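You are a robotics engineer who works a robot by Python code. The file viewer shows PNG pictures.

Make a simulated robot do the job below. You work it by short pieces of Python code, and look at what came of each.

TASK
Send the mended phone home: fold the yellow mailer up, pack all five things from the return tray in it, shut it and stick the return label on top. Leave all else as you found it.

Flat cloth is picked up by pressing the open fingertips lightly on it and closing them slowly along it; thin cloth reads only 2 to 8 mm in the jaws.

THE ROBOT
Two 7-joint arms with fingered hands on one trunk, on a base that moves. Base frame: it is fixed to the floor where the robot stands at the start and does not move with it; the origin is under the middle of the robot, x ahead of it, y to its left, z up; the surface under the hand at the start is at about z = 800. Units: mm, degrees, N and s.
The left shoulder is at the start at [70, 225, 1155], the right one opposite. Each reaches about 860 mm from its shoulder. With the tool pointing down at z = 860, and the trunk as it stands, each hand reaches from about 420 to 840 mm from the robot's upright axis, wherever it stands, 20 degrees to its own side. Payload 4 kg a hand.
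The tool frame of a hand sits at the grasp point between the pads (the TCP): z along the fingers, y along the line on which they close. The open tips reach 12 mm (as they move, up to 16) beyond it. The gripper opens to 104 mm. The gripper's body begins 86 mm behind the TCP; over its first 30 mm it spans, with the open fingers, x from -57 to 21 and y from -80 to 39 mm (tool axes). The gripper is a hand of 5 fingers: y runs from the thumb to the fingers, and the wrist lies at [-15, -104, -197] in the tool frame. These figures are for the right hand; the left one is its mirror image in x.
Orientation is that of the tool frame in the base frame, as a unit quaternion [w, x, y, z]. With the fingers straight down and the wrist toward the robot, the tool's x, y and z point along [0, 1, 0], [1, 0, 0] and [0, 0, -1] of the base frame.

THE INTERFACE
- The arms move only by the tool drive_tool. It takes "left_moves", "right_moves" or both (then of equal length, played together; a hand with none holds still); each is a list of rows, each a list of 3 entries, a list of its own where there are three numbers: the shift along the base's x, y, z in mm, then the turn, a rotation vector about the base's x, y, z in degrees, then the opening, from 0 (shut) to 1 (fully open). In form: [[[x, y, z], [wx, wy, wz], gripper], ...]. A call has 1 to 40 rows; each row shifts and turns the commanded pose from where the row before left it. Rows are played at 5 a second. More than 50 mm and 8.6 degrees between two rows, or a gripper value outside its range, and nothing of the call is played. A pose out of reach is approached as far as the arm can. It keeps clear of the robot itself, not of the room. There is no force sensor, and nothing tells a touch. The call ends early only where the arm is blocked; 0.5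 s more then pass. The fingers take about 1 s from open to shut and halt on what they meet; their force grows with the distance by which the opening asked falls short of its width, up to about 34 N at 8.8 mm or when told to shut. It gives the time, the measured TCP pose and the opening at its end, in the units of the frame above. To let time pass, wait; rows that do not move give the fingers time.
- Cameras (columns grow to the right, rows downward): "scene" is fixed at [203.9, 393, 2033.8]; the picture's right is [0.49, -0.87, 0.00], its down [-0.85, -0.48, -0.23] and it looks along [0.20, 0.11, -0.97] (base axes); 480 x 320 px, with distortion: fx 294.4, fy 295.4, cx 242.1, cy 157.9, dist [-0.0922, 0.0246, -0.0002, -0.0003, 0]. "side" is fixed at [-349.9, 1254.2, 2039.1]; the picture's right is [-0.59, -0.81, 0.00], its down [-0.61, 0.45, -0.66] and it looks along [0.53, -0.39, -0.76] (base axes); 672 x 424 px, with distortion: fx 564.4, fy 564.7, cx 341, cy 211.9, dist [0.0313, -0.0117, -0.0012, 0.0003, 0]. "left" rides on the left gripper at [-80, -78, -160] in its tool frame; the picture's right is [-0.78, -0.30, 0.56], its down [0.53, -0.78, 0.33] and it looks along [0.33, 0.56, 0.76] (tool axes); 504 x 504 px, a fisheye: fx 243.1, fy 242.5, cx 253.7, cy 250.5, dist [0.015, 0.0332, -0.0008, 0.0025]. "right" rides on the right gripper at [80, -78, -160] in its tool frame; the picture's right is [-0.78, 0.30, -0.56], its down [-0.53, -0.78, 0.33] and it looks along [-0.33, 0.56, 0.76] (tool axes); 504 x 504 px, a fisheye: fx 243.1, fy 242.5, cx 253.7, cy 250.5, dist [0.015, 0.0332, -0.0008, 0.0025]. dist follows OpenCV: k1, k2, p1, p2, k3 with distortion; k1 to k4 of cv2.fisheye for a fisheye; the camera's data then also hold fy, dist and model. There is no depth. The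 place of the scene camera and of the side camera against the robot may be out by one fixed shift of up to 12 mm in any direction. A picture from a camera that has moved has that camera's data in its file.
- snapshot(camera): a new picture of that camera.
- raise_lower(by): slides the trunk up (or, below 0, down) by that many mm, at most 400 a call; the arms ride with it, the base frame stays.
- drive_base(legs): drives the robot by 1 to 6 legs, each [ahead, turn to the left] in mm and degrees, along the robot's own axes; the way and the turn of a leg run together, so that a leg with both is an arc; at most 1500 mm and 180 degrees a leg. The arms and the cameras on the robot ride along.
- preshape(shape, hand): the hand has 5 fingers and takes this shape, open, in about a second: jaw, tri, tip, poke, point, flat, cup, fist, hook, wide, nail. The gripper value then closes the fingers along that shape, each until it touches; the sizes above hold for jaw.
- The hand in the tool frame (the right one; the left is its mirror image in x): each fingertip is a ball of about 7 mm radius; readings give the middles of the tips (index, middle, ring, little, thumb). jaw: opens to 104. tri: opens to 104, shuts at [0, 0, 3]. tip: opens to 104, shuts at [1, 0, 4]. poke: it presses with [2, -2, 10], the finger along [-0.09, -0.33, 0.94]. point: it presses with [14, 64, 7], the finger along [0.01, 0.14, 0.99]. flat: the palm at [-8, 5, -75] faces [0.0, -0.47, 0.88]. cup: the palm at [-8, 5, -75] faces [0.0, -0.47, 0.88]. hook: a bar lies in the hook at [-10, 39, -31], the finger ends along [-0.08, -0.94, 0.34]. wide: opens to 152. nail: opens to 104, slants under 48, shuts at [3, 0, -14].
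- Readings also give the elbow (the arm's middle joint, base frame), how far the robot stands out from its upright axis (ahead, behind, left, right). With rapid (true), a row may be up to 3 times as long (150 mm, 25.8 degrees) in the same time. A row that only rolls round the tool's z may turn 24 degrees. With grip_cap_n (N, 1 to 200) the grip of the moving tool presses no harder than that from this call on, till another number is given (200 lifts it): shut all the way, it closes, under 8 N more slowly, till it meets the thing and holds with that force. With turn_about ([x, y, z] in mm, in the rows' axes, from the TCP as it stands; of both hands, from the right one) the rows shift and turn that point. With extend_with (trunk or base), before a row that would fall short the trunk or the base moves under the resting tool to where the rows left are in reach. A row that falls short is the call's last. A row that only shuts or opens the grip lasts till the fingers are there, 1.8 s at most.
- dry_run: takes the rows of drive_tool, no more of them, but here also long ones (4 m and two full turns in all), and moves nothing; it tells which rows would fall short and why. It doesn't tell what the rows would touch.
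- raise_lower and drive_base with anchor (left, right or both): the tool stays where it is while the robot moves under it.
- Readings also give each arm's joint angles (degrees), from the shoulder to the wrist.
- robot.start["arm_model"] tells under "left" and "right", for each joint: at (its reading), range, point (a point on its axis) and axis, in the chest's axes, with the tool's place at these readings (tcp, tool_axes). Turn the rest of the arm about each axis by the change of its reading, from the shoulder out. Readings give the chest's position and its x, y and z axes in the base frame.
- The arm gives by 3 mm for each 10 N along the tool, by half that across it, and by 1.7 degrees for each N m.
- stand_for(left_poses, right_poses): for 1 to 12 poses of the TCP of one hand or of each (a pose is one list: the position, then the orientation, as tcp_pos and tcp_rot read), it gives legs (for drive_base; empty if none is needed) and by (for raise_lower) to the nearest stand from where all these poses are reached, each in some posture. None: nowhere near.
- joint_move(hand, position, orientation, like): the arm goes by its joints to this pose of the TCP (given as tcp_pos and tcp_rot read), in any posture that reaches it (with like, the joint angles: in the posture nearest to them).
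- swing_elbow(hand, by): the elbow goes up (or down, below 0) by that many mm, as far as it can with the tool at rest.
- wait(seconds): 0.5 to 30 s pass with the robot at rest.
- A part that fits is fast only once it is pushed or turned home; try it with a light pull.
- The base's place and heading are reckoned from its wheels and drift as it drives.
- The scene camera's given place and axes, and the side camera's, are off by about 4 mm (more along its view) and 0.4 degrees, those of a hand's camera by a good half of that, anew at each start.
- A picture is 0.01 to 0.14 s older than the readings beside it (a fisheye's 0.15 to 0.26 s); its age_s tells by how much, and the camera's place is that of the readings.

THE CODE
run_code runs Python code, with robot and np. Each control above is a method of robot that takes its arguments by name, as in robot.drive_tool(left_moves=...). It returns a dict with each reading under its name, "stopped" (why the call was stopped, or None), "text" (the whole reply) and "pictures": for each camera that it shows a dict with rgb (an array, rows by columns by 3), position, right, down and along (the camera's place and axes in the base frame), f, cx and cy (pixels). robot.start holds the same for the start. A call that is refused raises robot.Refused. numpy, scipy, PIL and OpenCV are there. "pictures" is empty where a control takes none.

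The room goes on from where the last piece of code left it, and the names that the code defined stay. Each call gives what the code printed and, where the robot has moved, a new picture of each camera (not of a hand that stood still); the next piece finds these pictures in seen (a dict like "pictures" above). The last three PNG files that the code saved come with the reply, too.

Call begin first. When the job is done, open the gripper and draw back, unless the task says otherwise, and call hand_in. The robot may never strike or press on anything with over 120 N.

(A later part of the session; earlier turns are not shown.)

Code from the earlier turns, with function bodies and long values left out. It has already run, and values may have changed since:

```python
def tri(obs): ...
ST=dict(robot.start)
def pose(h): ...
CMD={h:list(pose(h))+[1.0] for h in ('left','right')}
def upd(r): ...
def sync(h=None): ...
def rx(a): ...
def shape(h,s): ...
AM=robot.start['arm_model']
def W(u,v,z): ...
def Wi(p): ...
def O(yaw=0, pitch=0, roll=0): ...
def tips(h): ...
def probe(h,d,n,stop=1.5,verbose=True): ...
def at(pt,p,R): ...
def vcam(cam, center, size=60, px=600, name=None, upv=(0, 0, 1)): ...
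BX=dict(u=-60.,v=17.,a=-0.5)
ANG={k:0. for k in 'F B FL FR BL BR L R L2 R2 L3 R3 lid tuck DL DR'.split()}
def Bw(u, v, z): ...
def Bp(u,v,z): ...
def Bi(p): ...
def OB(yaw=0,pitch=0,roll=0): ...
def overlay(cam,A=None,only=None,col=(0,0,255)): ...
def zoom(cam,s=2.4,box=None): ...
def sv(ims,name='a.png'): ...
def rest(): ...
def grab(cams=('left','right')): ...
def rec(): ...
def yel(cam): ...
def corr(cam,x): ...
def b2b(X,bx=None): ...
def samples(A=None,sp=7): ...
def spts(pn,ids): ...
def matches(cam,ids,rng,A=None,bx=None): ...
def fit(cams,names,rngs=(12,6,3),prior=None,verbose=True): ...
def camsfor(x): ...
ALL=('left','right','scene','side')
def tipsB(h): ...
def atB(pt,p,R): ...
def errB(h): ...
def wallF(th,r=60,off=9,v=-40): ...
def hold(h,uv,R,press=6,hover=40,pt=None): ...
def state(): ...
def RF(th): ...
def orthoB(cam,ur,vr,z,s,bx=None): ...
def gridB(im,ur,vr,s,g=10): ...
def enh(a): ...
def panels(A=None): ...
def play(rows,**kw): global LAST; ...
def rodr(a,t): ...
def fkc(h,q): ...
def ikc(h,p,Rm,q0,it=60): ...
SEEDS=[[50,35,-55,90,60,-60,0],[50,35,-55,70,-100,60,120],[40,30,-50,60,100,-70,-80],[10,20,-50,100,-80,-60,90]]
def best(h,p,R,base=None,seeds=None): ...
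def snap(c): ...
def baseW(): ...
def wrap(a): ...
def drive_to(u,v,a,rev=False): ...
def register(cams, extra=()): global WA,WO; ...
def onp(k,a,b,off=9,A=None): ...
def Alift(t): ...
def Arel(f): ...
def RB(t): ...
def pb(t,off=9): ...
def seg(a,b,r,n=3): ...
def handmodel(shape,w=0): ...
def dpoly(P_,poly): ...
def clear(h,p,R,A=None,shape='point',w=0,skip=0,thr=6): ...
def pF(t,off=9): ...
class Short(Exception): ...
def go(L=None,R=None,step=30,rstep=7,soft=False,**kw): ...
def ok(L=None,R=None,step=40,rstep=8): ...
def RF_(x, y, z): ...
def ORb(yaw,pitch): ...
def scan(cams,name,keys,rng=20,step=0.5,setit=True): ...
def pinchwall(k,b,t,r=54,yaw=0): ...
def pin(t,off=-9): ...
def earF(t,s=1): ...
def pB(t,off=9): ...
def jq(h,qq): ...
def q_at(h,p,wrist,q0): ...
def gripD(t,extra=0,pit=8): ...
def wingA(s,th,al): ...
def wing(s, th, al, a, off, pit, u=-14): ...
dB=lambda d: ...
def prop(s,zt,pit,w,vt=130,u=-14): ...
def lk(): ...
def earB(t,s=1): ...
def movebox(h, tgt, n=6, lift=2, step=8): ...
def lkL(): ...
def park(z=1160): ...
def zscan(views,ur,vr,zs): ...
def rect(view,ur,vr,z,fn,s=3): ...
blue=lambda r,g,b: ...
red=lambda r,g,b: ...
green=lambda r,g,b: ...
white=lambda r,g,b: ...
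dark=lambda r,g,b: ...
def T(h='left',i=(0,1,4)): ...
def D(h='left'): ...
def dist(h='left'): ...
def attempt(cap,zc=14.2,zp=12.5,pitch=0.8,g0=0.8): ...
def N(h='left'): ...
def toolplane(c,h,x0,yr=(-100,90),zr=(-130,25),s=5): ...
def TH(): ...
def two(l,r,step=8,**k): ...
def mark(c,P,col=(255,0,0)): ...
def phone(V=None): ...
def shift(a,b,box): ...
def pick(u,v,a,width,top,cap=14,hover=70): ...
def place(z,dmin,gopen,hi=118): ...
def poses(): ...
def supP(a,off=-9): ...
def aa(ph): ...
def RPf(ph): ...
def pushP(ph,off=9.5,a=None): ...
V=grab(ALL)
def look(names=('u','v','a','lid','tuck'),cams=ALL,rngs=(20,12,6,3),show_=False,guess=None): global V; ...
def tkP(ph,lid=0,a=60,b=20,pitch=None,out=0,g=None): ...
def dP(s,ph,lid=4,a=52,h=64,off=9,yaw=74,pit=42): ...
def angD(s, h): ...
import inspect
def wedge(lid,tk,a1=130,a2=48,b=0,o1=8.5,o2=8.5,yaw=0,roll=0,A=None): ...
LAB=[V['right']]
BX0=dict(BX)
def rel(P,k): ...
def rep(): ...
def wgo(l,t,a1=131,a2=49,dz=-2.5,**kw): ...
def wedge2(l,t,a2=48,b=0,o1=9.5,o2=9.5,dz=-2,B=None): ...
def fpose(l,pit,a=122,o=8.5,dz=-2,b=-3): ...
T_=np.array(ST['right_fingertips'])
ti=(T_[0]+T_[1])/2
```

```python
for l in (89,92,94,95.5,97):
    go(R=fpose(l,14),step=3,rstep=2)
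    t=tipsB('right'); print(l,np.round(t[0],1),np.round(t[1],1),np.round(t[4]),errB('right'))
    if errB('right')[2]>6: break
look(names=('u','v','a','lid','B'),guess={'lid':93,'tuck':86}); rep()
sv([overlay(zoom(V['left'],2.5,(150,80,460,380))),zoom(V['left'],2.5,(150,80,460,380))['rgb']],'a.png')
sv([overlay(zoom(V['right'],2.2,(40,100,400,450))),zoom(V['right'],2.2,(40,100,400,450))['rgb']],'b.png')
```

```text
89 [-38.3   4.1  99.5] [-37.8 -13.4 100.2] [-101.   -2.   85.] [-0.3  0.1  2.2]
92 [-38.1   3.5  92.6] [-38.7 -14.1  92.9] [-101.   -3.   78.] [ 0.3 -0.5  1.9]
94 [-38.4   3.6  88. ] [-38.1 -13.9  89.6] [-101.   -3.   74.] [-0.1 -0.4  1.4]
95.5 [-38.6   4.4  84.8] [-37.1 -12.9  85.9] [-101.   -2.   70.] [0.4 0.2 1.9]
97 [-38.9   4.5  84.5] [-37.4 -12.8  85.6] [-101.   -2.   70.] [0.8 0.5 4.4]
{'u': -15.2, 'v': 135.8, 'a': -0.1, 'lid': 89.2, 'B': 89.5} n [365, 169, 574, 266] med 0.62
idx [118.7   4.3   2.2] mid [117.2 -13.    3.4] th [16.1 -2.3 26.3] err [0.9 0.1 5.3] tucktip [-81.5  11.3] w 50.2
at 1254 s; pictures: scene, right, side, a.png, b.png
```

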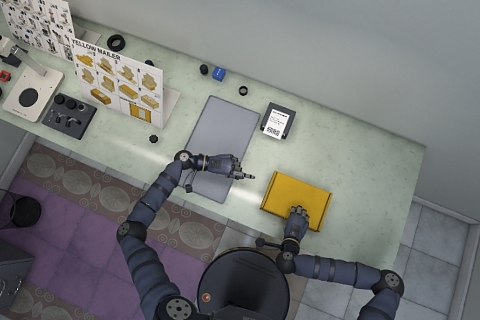

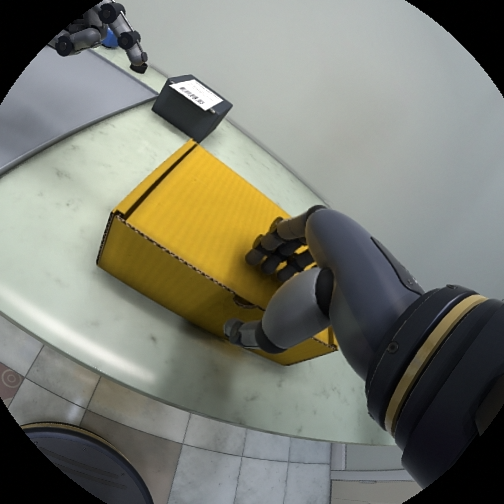

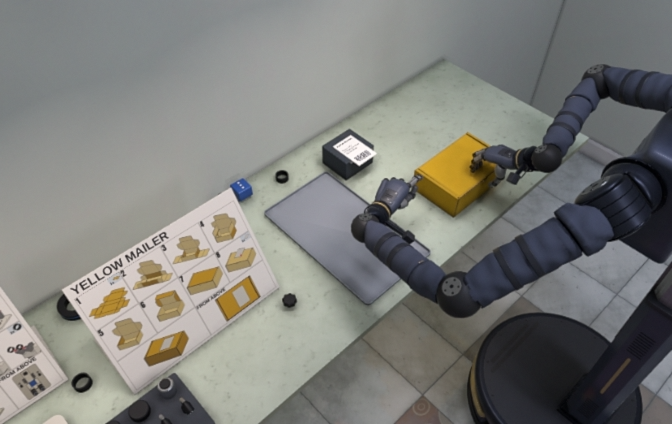

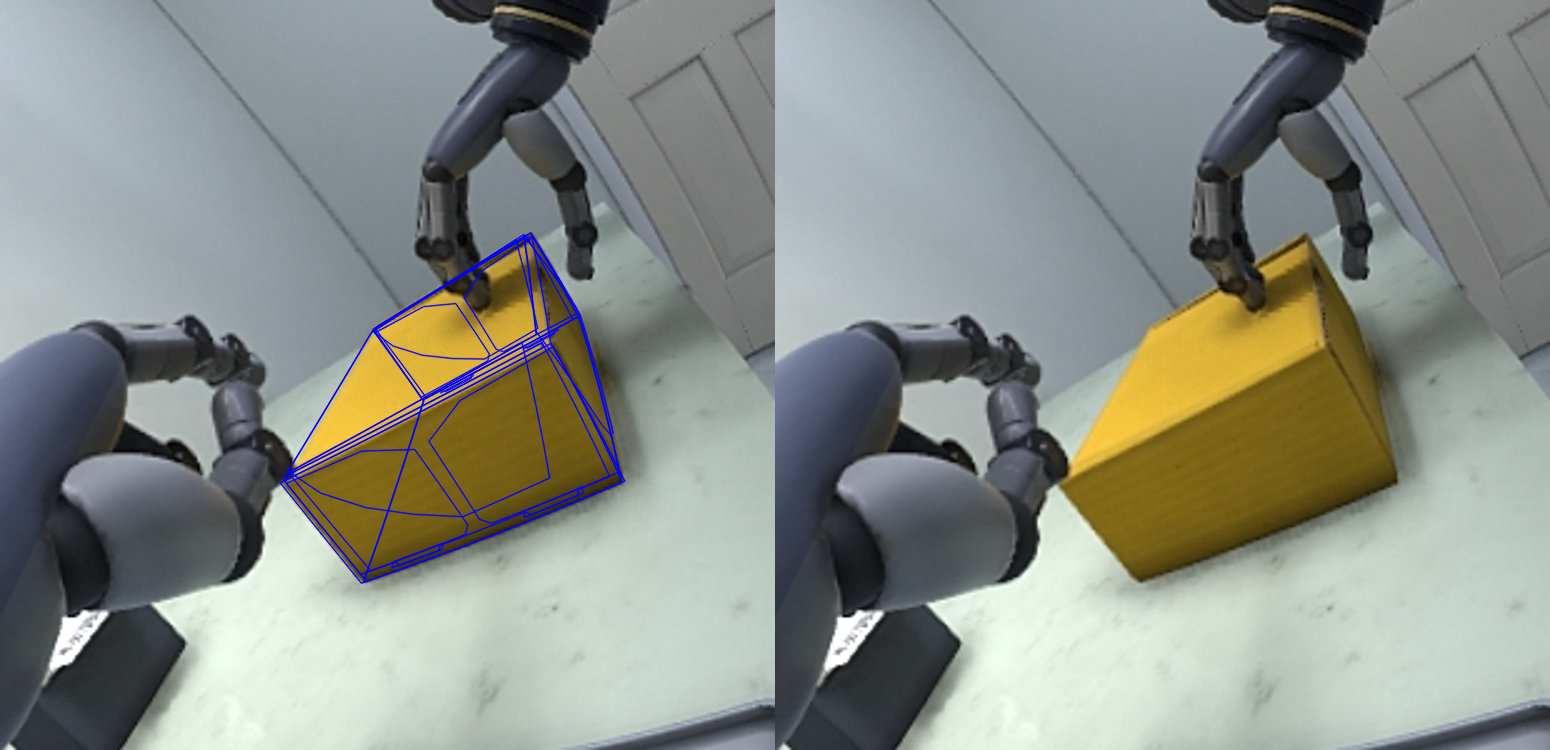

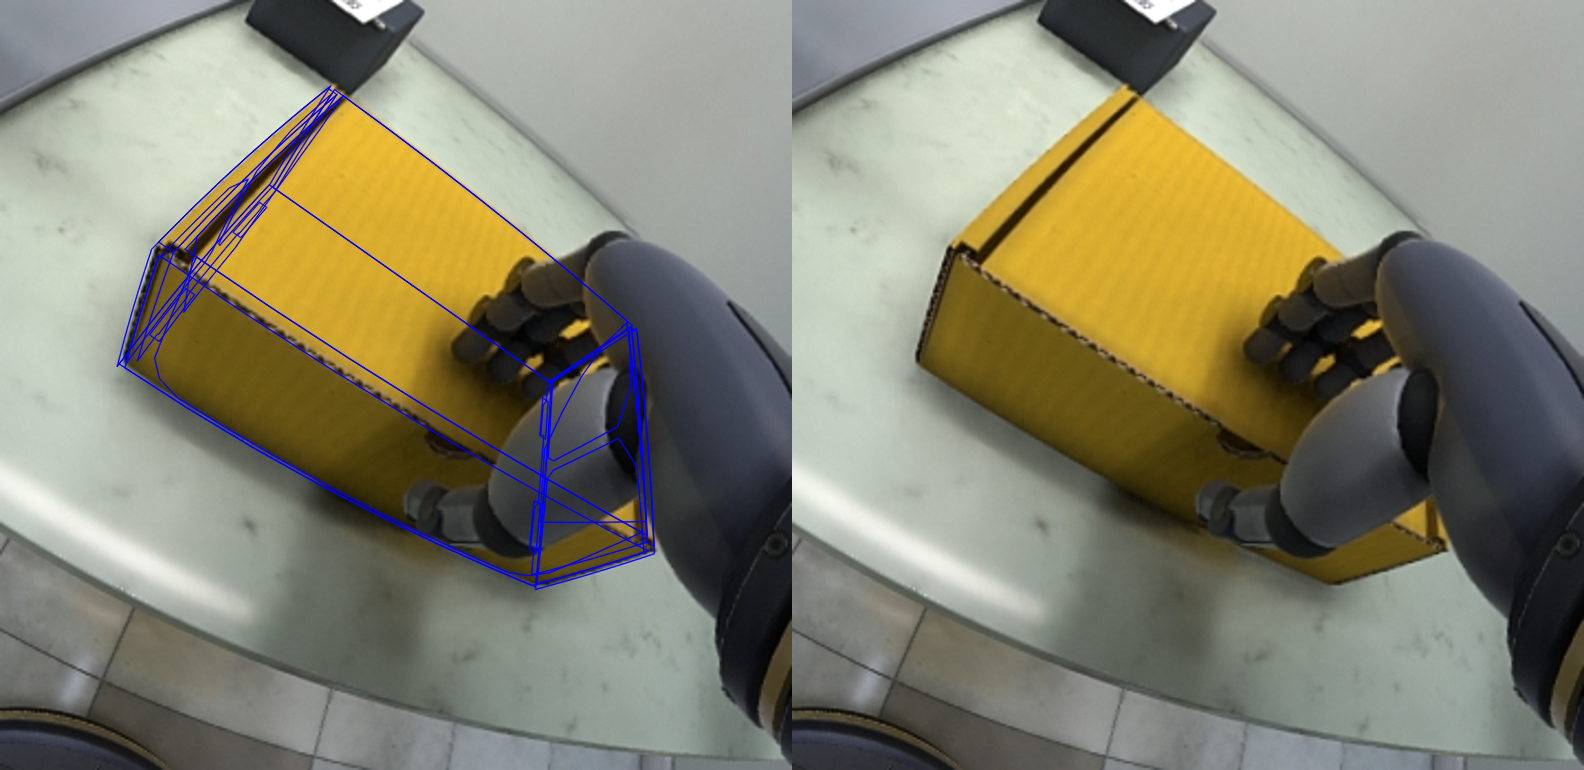

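```python
upd(robot.wait(seconds=3))
ANG['B']=87
ims=[]
for l in (94,90,84):
    go(R=fpose(l,14),step=2,rstep=2)
    V=grab(['left','right']); ims.append(zoom(V['left'],2.4,(240,130,440,330))['rgb'])
    print(l,np.round(tipsB('right')[0],1),errB('right'))
sv(ims,'a.png')
sv([zoom(V['right'],2.2,(40,100,400,450))['rgb']],'b.png')
```

```text
94 [-41.1   5.1  85.9] [0.1 0.8 1.4]
90 [-38.8   5.4  93.9] [0.7 1.3 0.8]
84 [-38.7   3.9 105.9] [-0.5 -0.4  0.2]
at 1263 s; pictures: scene, right, side, a.png, b.png
```

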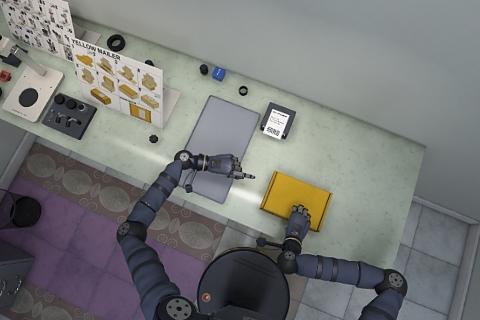

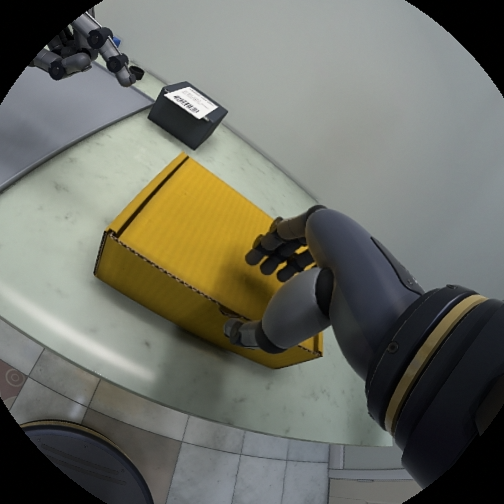

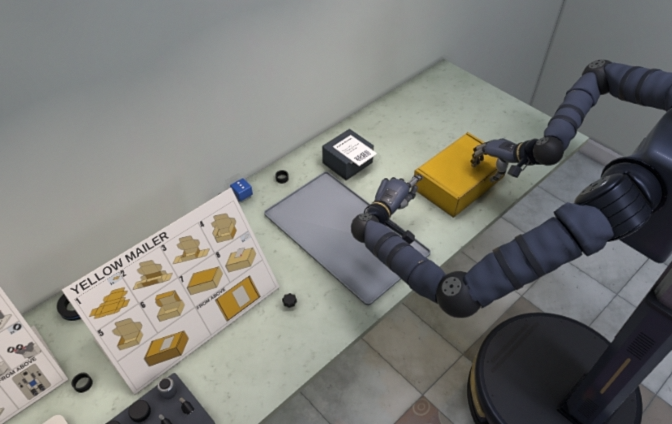

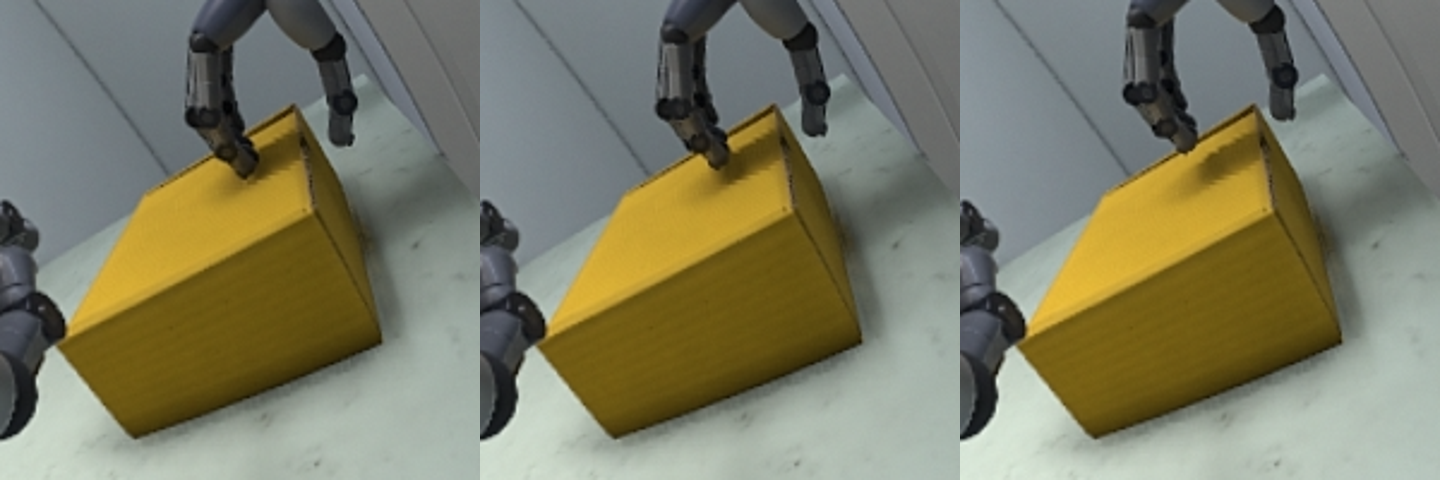

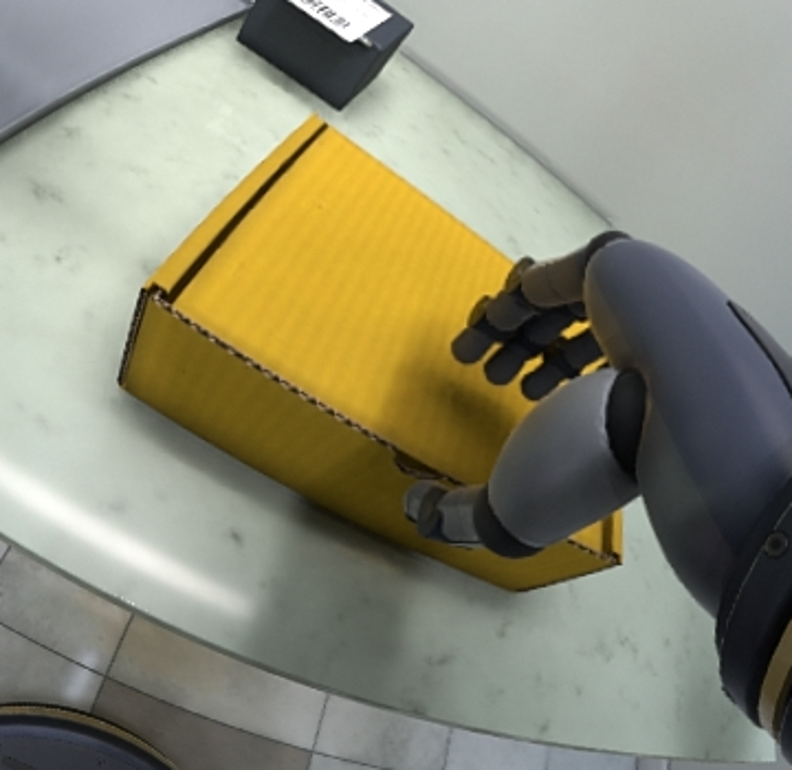

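```python
go(R=(Bp(-60,-20,190),OB(5,15),0.5))
look(names=('u','v','a','lid'),guess={'lid':95,'tuck':86,'B':87})
L1=(W(120,345,130),O(-10,50),None)
print(ok(L=L1))
go(L=[(W(20,345,170),O(-40,45)),L1])
V=grab(ALL); LAB+= [V['left'],V['right']]
sv([zoom(V['left'],1.6)['rgb'],zoom(V['right'],1.6)['rgb']],'a.png')
```

```text
{'u': -16.3, 'v': 136.1, 'a': -0.1, 'lid': 91.3} n [378, 219, 486, 356] med 0.61
every row is in reach
at 1268 s; pictures: scene, right, left, side, a.png
```

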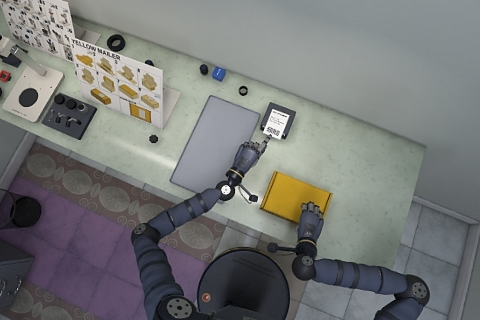

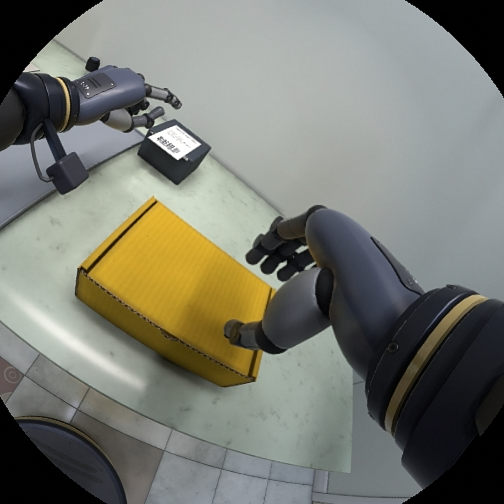

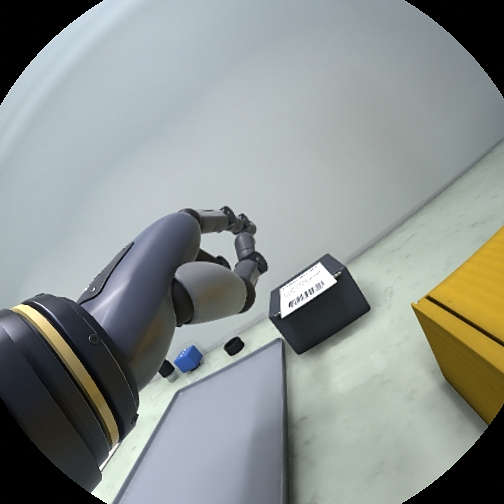

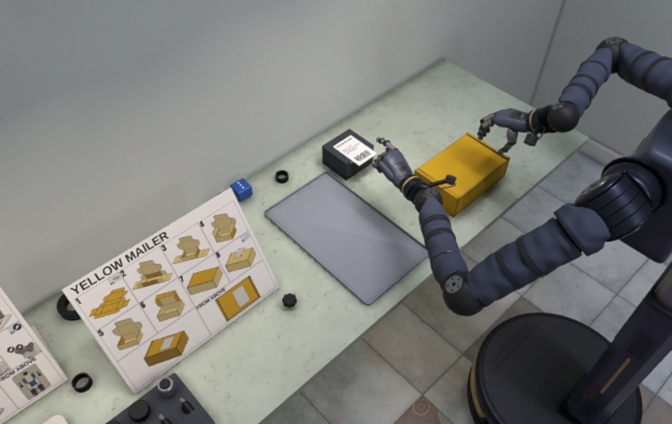

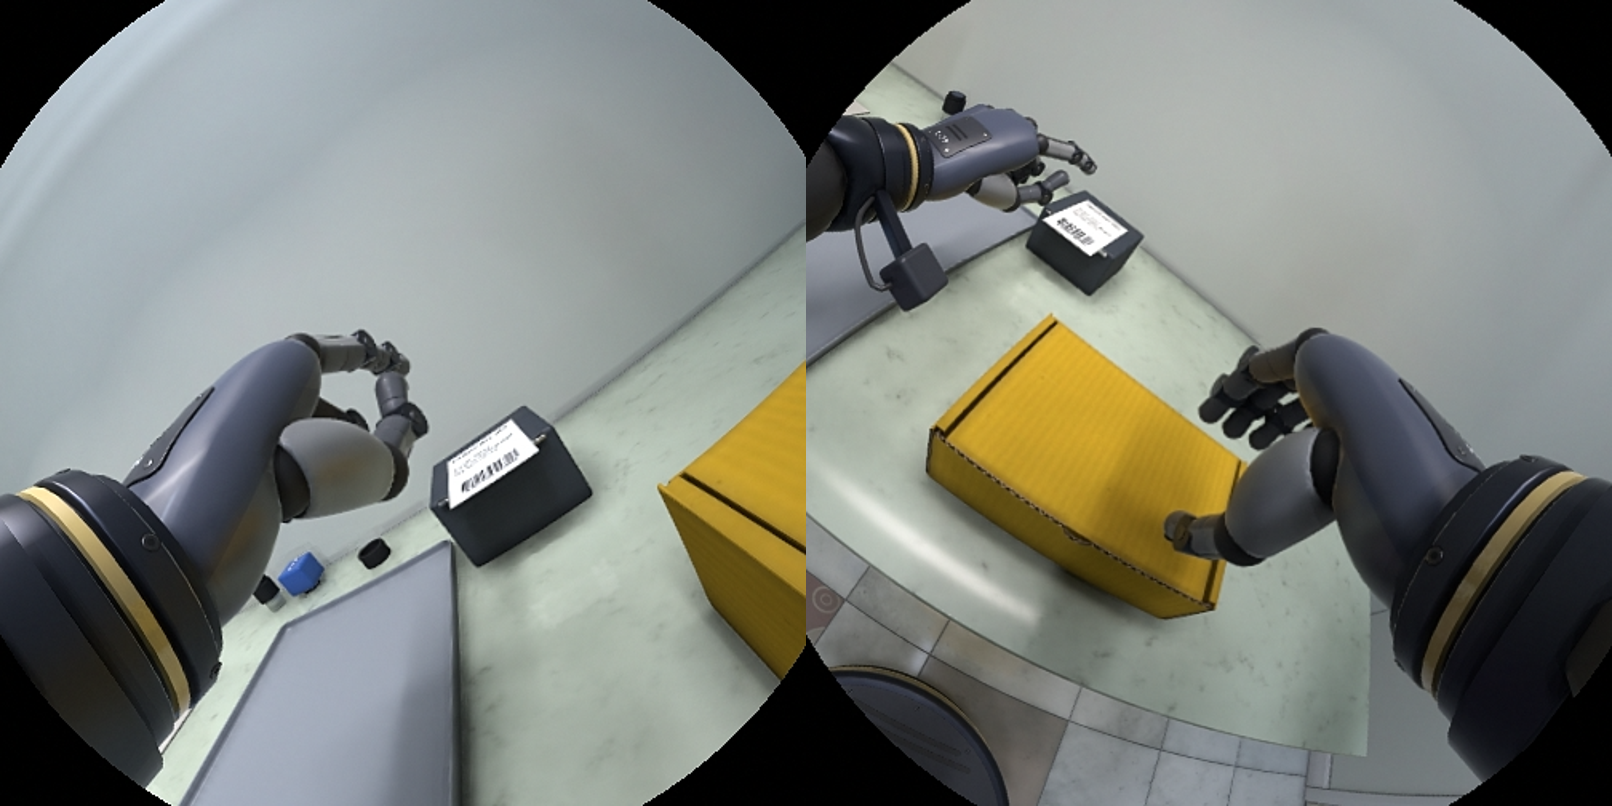

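```python
L2=(W(235,400,175),O(-10,20),None); L3=(W(225,425,120),O(-5,35),None)
print(ok(L=[L2]))
go(L=[(W(150,380,180),O(-10,30)),L2])
V=grab(ALL); LAB+=[V['left']]
sv([zoom(V['left'],3,(220,200,504,484))['rgb'],zoom(LAB[1],5,(250,230,400,380))['rgb']],'a.png')
sv([zoom(LAB[0],6,(150,0,280,130))['rgb'],zoom(LAB[2],7,(120,100,230,210))['rgb']],'b.png')
```

```text
left hand would fall short: row 4 (row 4: joint 3, 5 at its end (1 is at the shoulder); short by 21.0 mm and 5.0 degrees; another posture of the arm reaches the last pose; with extend_with the robot looks for a place from which th
{'left hand out of reach, approached as far as the arm can': 'row 4 (row 4: joint 3, 5 at its end (1 is at the shoulder); short by 19.0 mm and 3.0 degrees)'}
SHORT: ['left hand out of reach, approached as far as the arm can: row 4 (row 4: joint 3, 5 at its end (1 is at the shoulder); short by 19.0 mm and 3.0 degrees)']
Traceback (most recent call last):
  File "code198", line 3, in <module>
    go(L=[(W(150,380,180),O(-10,30)),L2])
    ~~^^^^^^^^^^^^^^^^^^^^^^^^^^^^^^^^^^^
  File "code52", line 11, in go
    if not soft: raise Short(r['stopped'])
                 ^^^^^^^^^^^^^^^^^^^^^^^^^
Short: short
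at 1271 s; pictures: scene, left, side
```

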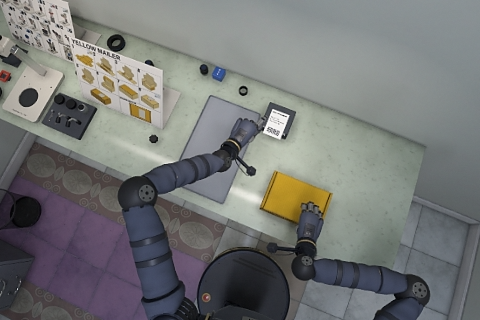

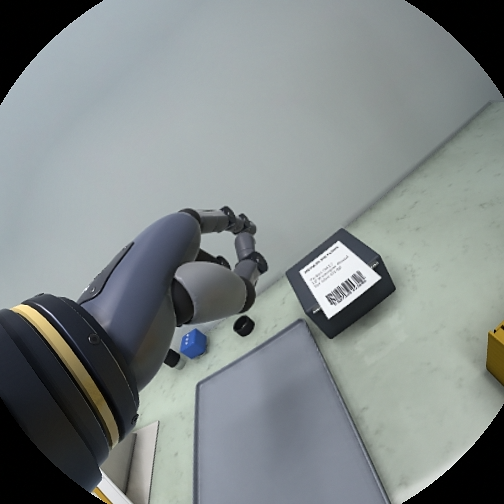

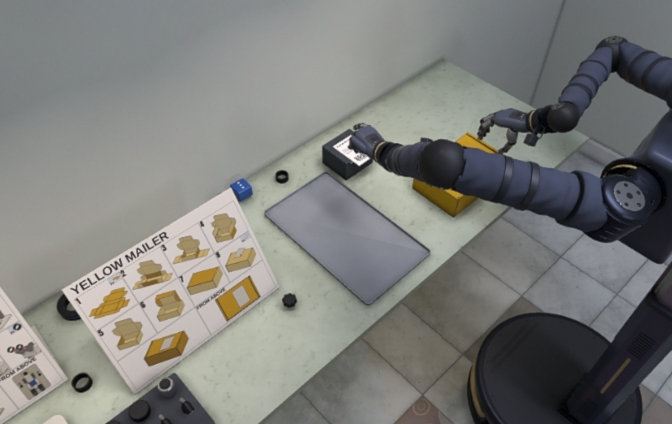

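```python
V=grab(ALL); LAB+=[V['left']]
print(ST['left_joint angles'],Wi(ST['left_elbow']))
BOXES=[(150,0,280,130),(255,235,385,365),(115,90,245,220),(275,215,405,345)]
ZL=[zoom(c,6,b) for c,b in zip(LAB,BOXES)]
sv([ZL[0]['rgb'],ZL[3]['rgb']],'a.png'); sv([ZL[1]['rgb'],ZL[2]['rgb']],'b.png')
```

```text
[108.7, 38.8, -146.7, 90.9, 163.7, 29.2, -39.5] [-215.8  560.1  503.7]
at 1272 s; pictures: scene, side, a.png, b.png
```

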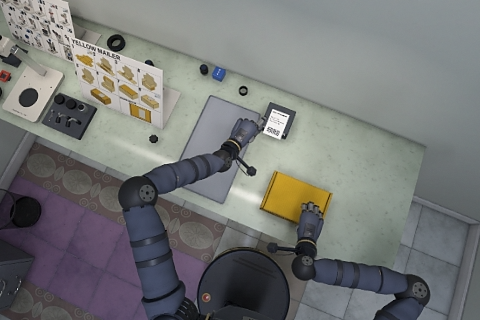

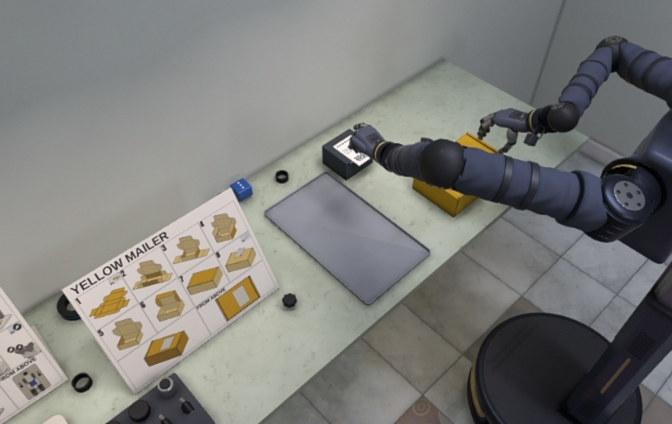

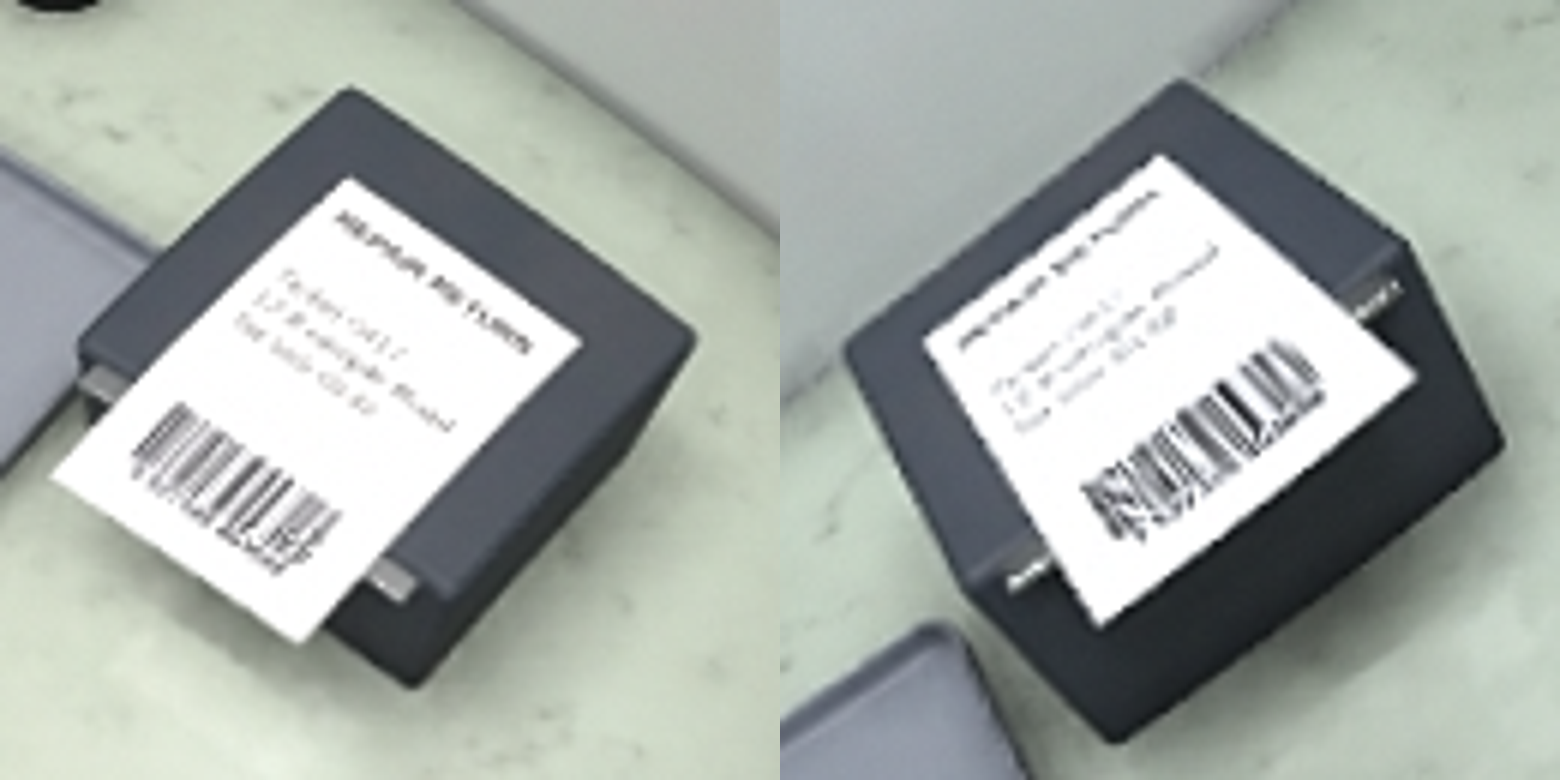

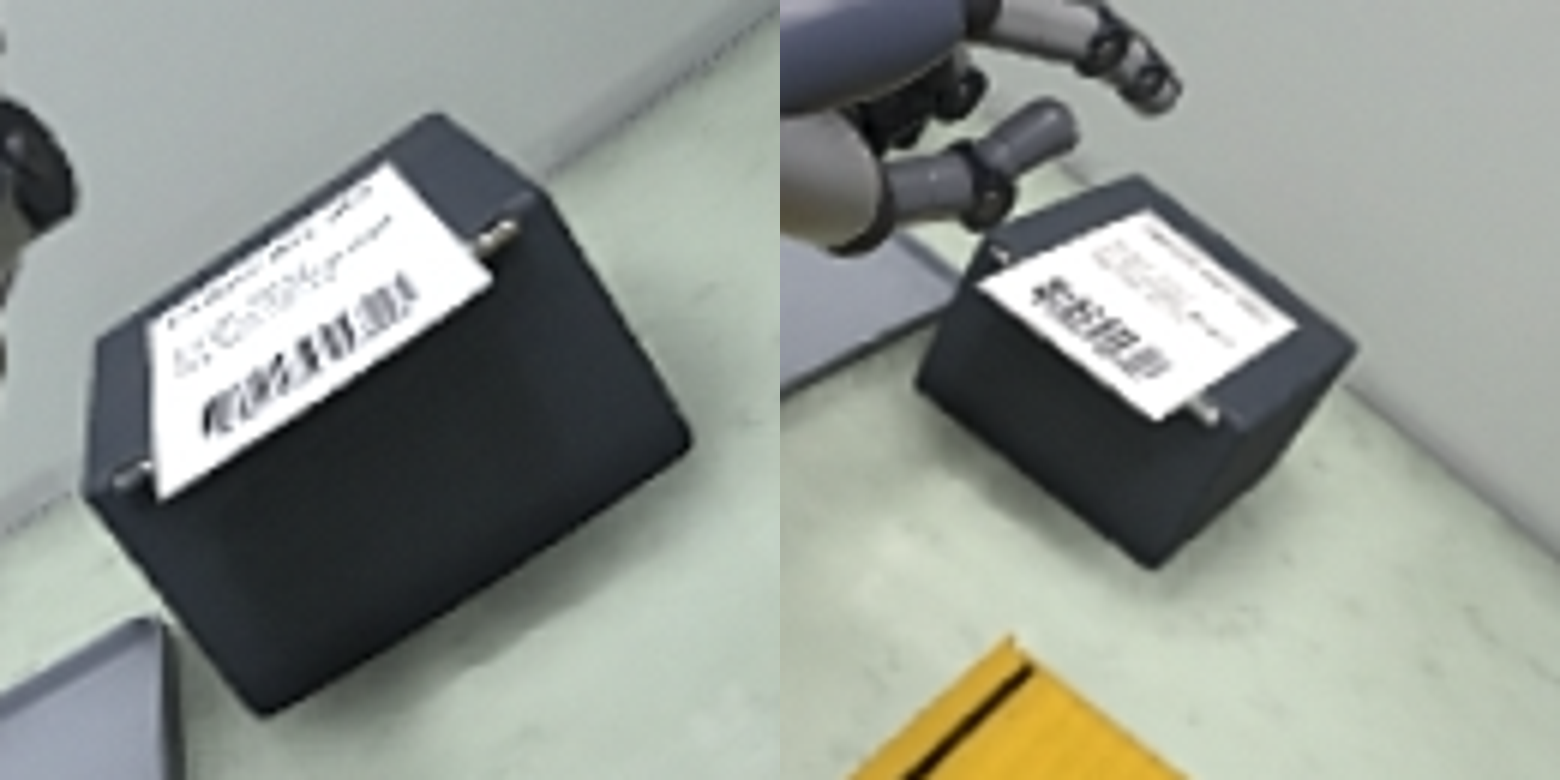

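```python
PT={'lab_farL':[(347,175),(148,323),(1146-780,208),(920-780,342)],
'lab_farR':[(583,342),(389,162),(1299-780,326),(1162-780,152)],
'lab_nearL':[(49,474),(159,501),(976-780,287),(1100-780,630)],
'lab_nearR':[(302,647),(493,279),(1159-780,423),(1419-780,376)],
'top_farL':[(349,85),(96,338),(1136-780,172),(841-780,347)],
'top_farR':[(698,338),(438,111),(1358-780,346),(1180-780,75)],
'top_nearL':[(78,350),(85,493),(988-780,236),(962-780,580)],
'top_nearR':[(448,597),(545,190),(1242-780,428),(1408-780,240)],
'bot_nearR':[(413,692),(695,443),(1155-780,572),(1507-780,446)],
'barL':[(82,378),(115,483),(995-780,252),(1007-780,583)],
'barR':[(410,592),(515,225),(1216-780,418),(1400-780,286)]}
LP={}
for k,v in PT.items():
    p,res=tri(list(zip(ZL,v))); LP[k]=Wi(p); print(k,np.round(Wi(p),1),np.round(res,1))
for a,b in (('lab_farL','lab_farR'),('lab_nearL','lab_nearR'),('lab_nearL','lab_farL'),('lab_nearR','lab_farR')):
    d=LP[b]-LP[a]; print(a,b,round(np.linalg.norm(d),1),round(np.degrees(np.arctan2(d[1],d[0])),1))
```

```text
lab_farL [303.1 356.5  77.3] [0.9 0.7 0.4 1.7]
lab_farR [303.7 280.6  77. ] [0.9 0.1 0.6 1.2]
lab_nearL [190.8 355.8  75.6] [0.3 0.9 1.  1.2]
lab_nearR [191.3 280.1  76.3] [1.1 0.6 1.2 1.4]
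top_farL [327.7 375.7  75.4] [0.5 1.2 0.2 1.5]
top_farR [329.1 260.7  74.4] [1.2 0.4 0.4 1.9]
top_nearL [223.  374.5  74.5] [1.6 0.2 1.5 2.9]
top_nearR [223.5 260.8  74.6] [0.3 1.1 0.6 1.1]
bot_nearR [223.6 260.2   4.8] [0.8 0.2 1.  1.1]
barL [216.4 367.   74.7] [0.7 0.6 1.5 1.6]
barR [218.4 269.3  73.4] [0.5 0.1 0.8 0.8]
lab_farL lab_farR 75.9 -89.6
lab_nearL lab_nearR 75.7 -89.6
lab_nearL lab_farL 112.4 0.4
lab_nearR lab_farR 112.4 0.3
at 1272 s; pictures: none, as the robot has not moved
```

```python
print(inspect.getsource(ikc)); print(SEEDS)
print([ (j['range']) for j in robot.start['arm_model']['left']['joints']] if 'joints' in robot.start['arm_model']['left'] else robot.start['arm_model']['left'])
for nm,p,R in (('grasp',W(201,318,76),O(-25,60)),('pre',W(140,345,110),O(-25,55)),('place',Bp(-44,0,112),O(-25,72)),('place2',Bp(-44,0,125),O(-25,55))):
    print(nm)
    for m,q,e in best('left',p,R): print('  ',round(m),np.round(q),np.round(e))
```

```text
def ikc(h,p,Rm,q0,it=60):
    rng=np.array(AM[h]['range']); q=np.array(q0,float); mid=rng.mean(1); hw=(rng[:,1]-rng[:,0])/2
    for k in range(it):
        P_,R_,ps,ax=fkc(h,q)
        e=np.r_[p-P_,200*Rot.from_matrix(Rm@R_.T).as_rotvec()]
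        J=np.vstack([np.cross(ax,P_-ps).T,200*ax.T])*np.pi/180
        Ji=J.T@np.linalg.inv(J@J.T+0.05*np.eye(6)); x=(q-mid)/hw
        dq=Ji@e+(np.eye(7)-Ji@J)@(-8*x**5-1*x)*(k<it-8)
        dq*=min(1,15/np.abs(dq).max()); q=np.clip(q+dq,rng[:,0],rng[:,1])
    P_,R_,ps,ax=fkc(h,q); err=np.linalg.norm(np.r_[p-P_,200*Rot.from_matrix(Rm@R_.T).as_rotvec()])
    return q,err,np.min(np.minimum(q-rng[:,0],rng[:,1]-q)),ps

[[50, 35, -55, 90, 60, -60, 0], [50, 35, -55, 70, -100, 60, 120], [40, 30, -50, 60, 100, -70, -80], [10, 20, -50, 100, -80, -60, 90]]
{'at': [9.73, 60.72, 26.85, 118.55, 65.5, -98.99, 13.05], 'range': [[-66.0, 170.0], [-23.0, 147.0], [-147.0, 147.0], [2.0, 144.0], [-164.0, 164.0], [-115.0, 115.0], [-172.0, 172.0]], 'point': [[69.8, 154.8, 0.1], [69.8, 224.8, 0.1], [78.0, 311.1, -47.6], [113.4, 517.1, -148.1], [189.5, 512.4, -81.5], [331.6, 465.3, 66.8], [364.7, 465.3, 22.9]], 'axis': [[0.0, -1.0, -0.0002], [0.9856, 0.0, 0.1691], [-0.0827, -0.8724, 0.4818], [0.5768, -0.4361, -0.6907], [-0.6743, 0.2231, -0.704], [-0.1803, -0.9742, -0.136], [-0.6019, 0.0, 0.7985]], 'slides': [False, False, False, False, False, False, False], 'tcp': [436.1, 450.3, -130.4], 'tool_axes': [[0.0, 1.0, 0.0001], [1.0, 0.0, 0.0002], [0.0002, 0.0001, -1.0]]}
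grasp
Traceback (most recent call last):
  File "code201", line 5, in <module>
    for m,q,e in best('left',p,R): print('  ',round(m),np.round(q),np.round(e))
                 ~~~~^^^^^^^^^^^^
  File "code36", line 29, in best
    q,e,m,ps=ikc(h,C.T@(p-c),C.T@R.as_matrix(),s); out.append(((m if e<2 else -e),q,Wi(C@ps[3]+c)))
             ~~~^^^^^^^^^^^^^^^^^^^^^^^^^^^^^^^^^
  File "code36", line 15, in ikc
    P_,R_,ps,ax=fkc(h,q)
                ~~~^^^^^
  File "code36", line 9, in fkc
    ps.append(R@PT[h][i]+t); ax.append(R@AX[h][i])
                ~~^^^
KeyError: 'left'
at 1272 s; pictures: none, as the robot has not moved
```

```python
LPIX=PT
PT={h:np.array(AM[h]['point']) for h in ('left','right')}
C=np.array(ST['chest axes']).T; c=np.array(ST['chest position'])
print(C@fkc('left',ST['left_joint angles'])[0]+c, ST['left_tcp_pos'])
for nm,p,R in (('grasp',W(201,318,76),O(-25,60)),('pre',W(140,345,110),O(-25,55)),('place',Bp(-44,0,112),O(-25,72)),('place2',Bp(-44,0,125),O(-25,55))):
    print(nm)
    for m,q,e in best('left',p,R): print('  ',round(m),np.round(q),np.round(e))
```

```text
[550.2 518.5 980.2] [550.0, 518.8, 979.2]
grasp
   47 [ 41.  27. -58.  49.  39.  31.  13.] [-267.  496.  217.]
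   36 [ 30.  13. -14.  49. -32.  30.  50.] [-294.  431.  168.]
   21 [  31.   -2.   20.   49.  101.  -43. -115.] [-287.  357.  164.]
   -29 [  58.   30. -102.   50.  -95.  -45.  172.] [-223.  509.  279.]
pre
   62 [ 28.  39. -43.  78.  41.  13.   7.] [-337.  559.  210.]
   51 [ 19.  28. -21.  78. -40.  13.  73.] [-358.  509.  165.]
   34 [ 16.  11.   2.  78.  96. -29. -84.] [-364.  427.  132.]
   9 [ 49.  47. -81.  78. -95. -30. 163.] [-291.  591.  284.]
place
   26 [-14.   3. -24. 100.  -3.  23.   0.] [-532.  373.  113.]
   44 [  17.   31.  -72.  100. -101.  -52.  124.] [-381.  513.  158.]
   5 [ -19.  -18.   -5.  100.  121.  -35. -137.] [-557.  258.  135.]
   44 [ 20.  31. -75. 100. -99. -54. 124.] [-370.  516.  164.]
place2
   29 [-11.   9. -30. 115. -33. -11.  35.] [-518.  404.  113.]
   10 [ -19.  -13.  -13.  115. -123.   19.  109.] [-562.  284.  129.]
   24 [-15.   1. -24. 115.  12.  -9. -16.] [-539.  362.  114.]
   29 [  3.  25. -48. 115. -63. -29.  79.] [-445.  488.  133.]
at 1272 s; pictures: none, as the robot has not moved
```

```python
w=[(W(120,400,240),O(-15,25),None)]
print(ok(L=w))
go(L=w,soft=True)
print(ST['left_joint angles'],Wi(pose('left')[0]))
p,R=W(70,385,220),O(-25,55)
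bs=best('left',p,R,seeds=[[28,39,-43,78,41,13,7],[19,28,-21,78,-40,13,73]])
for m,q,e in bs: print(round(m),np.round(q),np.round(e))
qq=R.as_quat(); 
r=upd(robot.joint_move(hand='left',position=p.tolist(),orientation=[qq[3],qq[0],qq[1],qq[2]],like=[float(x) for x in bs[0][1]])); sync('left')
print(r['stopped'],ST['left_joint angles'],Wi(pose('left')[0]),Wi(ST['left_elbow']),ST['chest position'])
shape('left','tri'); print(ST['left_fingertips'])
```

```text
left hand would fall short: row 1, 2 (row 1: joint 3, 5 at its end (1 is at the shoulder); short by 26.0 mm and 2.0 degrees; another posture of the arm reaches the last pose; with extend_with the robot looks for a place from which
{'left hand out of reach, approached as far as the arm can': 'row 1 (row 1: joint 3, 5 at its end (1 is at the shoulder); short by 13.0 mm and 1.0 degrees)'}
SHORT: ['left hand out of reach, approached as far as the arm can: row 1 (row 1: joint 3, 5 at its end (1 is at the shoulder); short by 13.0 mm and 1.0 degrees)']
[110.9, 39.9, -147.6, 92.3, 163.8, 27.3, -40.3] [154.3 387.3 188.9]
38 [ 12.  51. -21. 106.  41.  -3.  11.] [-410.  612.  231.]
38 [ 13.  53. -25. 106. -15.  -3.  69.] [-407.  621.  243.]
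None [11.5, 50.1, -20.7, 105.7, 42.4, -3.3, 8.5] [ 69.8 383.5 219.5] [-410.2  607.9  228.8] [-114.8, 182.9, 1238.5]
[[-9.2, 59.5, 3.4], [8.6, 54.1, 5.4], [25.5, -9.2, -58.3], [36.0, -9.5, -62.4], [-1.3, -56.4, 2.4]]
at 1278 s; pictures: scene, left, side
```

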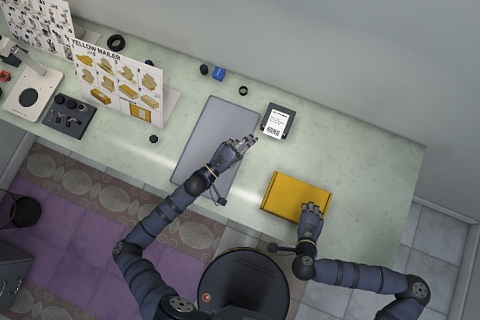

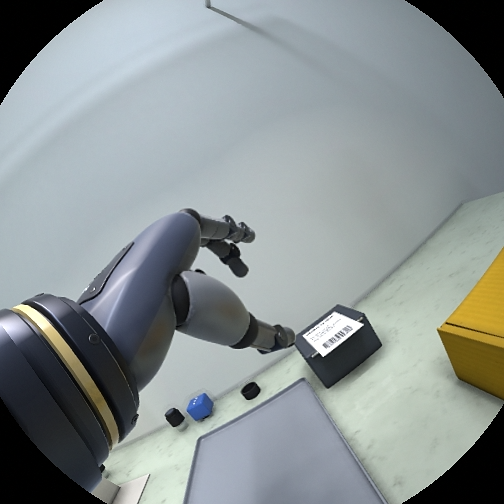

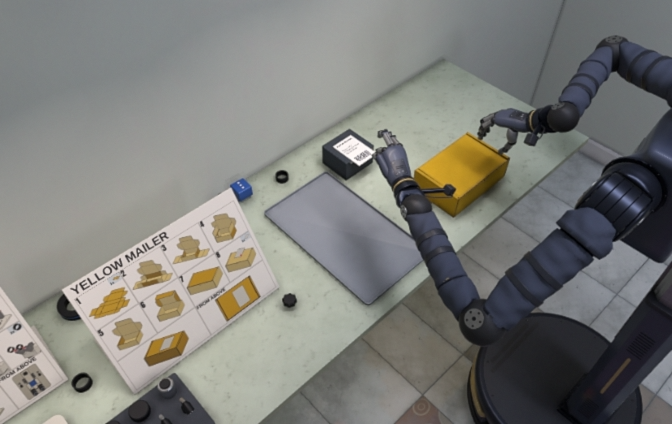

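```python
RG=O(-25,60); PP=np.array([0,0,3.])
go(L=(None,None,0.27))
print(ST['left_fingertips'])
wl=[(at(PP,(130,345,130),RG),RG),(at(PP,(155,335,80),RG),RG)]
wr=[(W(40,120,200),O(35,30),0.3),(W(165,165,130),O(55,45))]
s=ok(L=wl,R=wr); print(s)
for w in wl+[(at(PP,(204,318,76),RG),RG)]: print(clear('left',w[0],w[1],None,'jaw',28,thr=25))
print(clear('right',wr[1][0],wr[1][1],None,'jaw',30,thr=25))
assert s.startswith('every')
go(L=wl,R=wr)
V=grab(ALL); print(tips('left'), errB('left'), ST['left_joint angles'])
sv([zoom(V['left'],1.6)['rgb'],zoom(V['right'],1.6)['rgb']],'a.png')
```

```text
[[-8.0, 20.1, 4.1], [9.0, 20.0, 3.0], [24.1, -6.8, -56.1], [36.8, -6.9, -62.8], [-0.1, -19.5, 2.7]]
every row is in reach
{}
{}
{}
{}
[[162.3 324.8  99.2]
 [169.9 339.3  99.4]
 [116.8 381.8 104.4]
 [116.4 396.  107.3]
 [146.4 342.1  62.3]] [0.1 1.7 1.3] [29.5, 33.3, -46.3, 65.2, 33.5, 25.4, 12.0]
at 1284 s; pictures: scene, right, left, side, a.png
```

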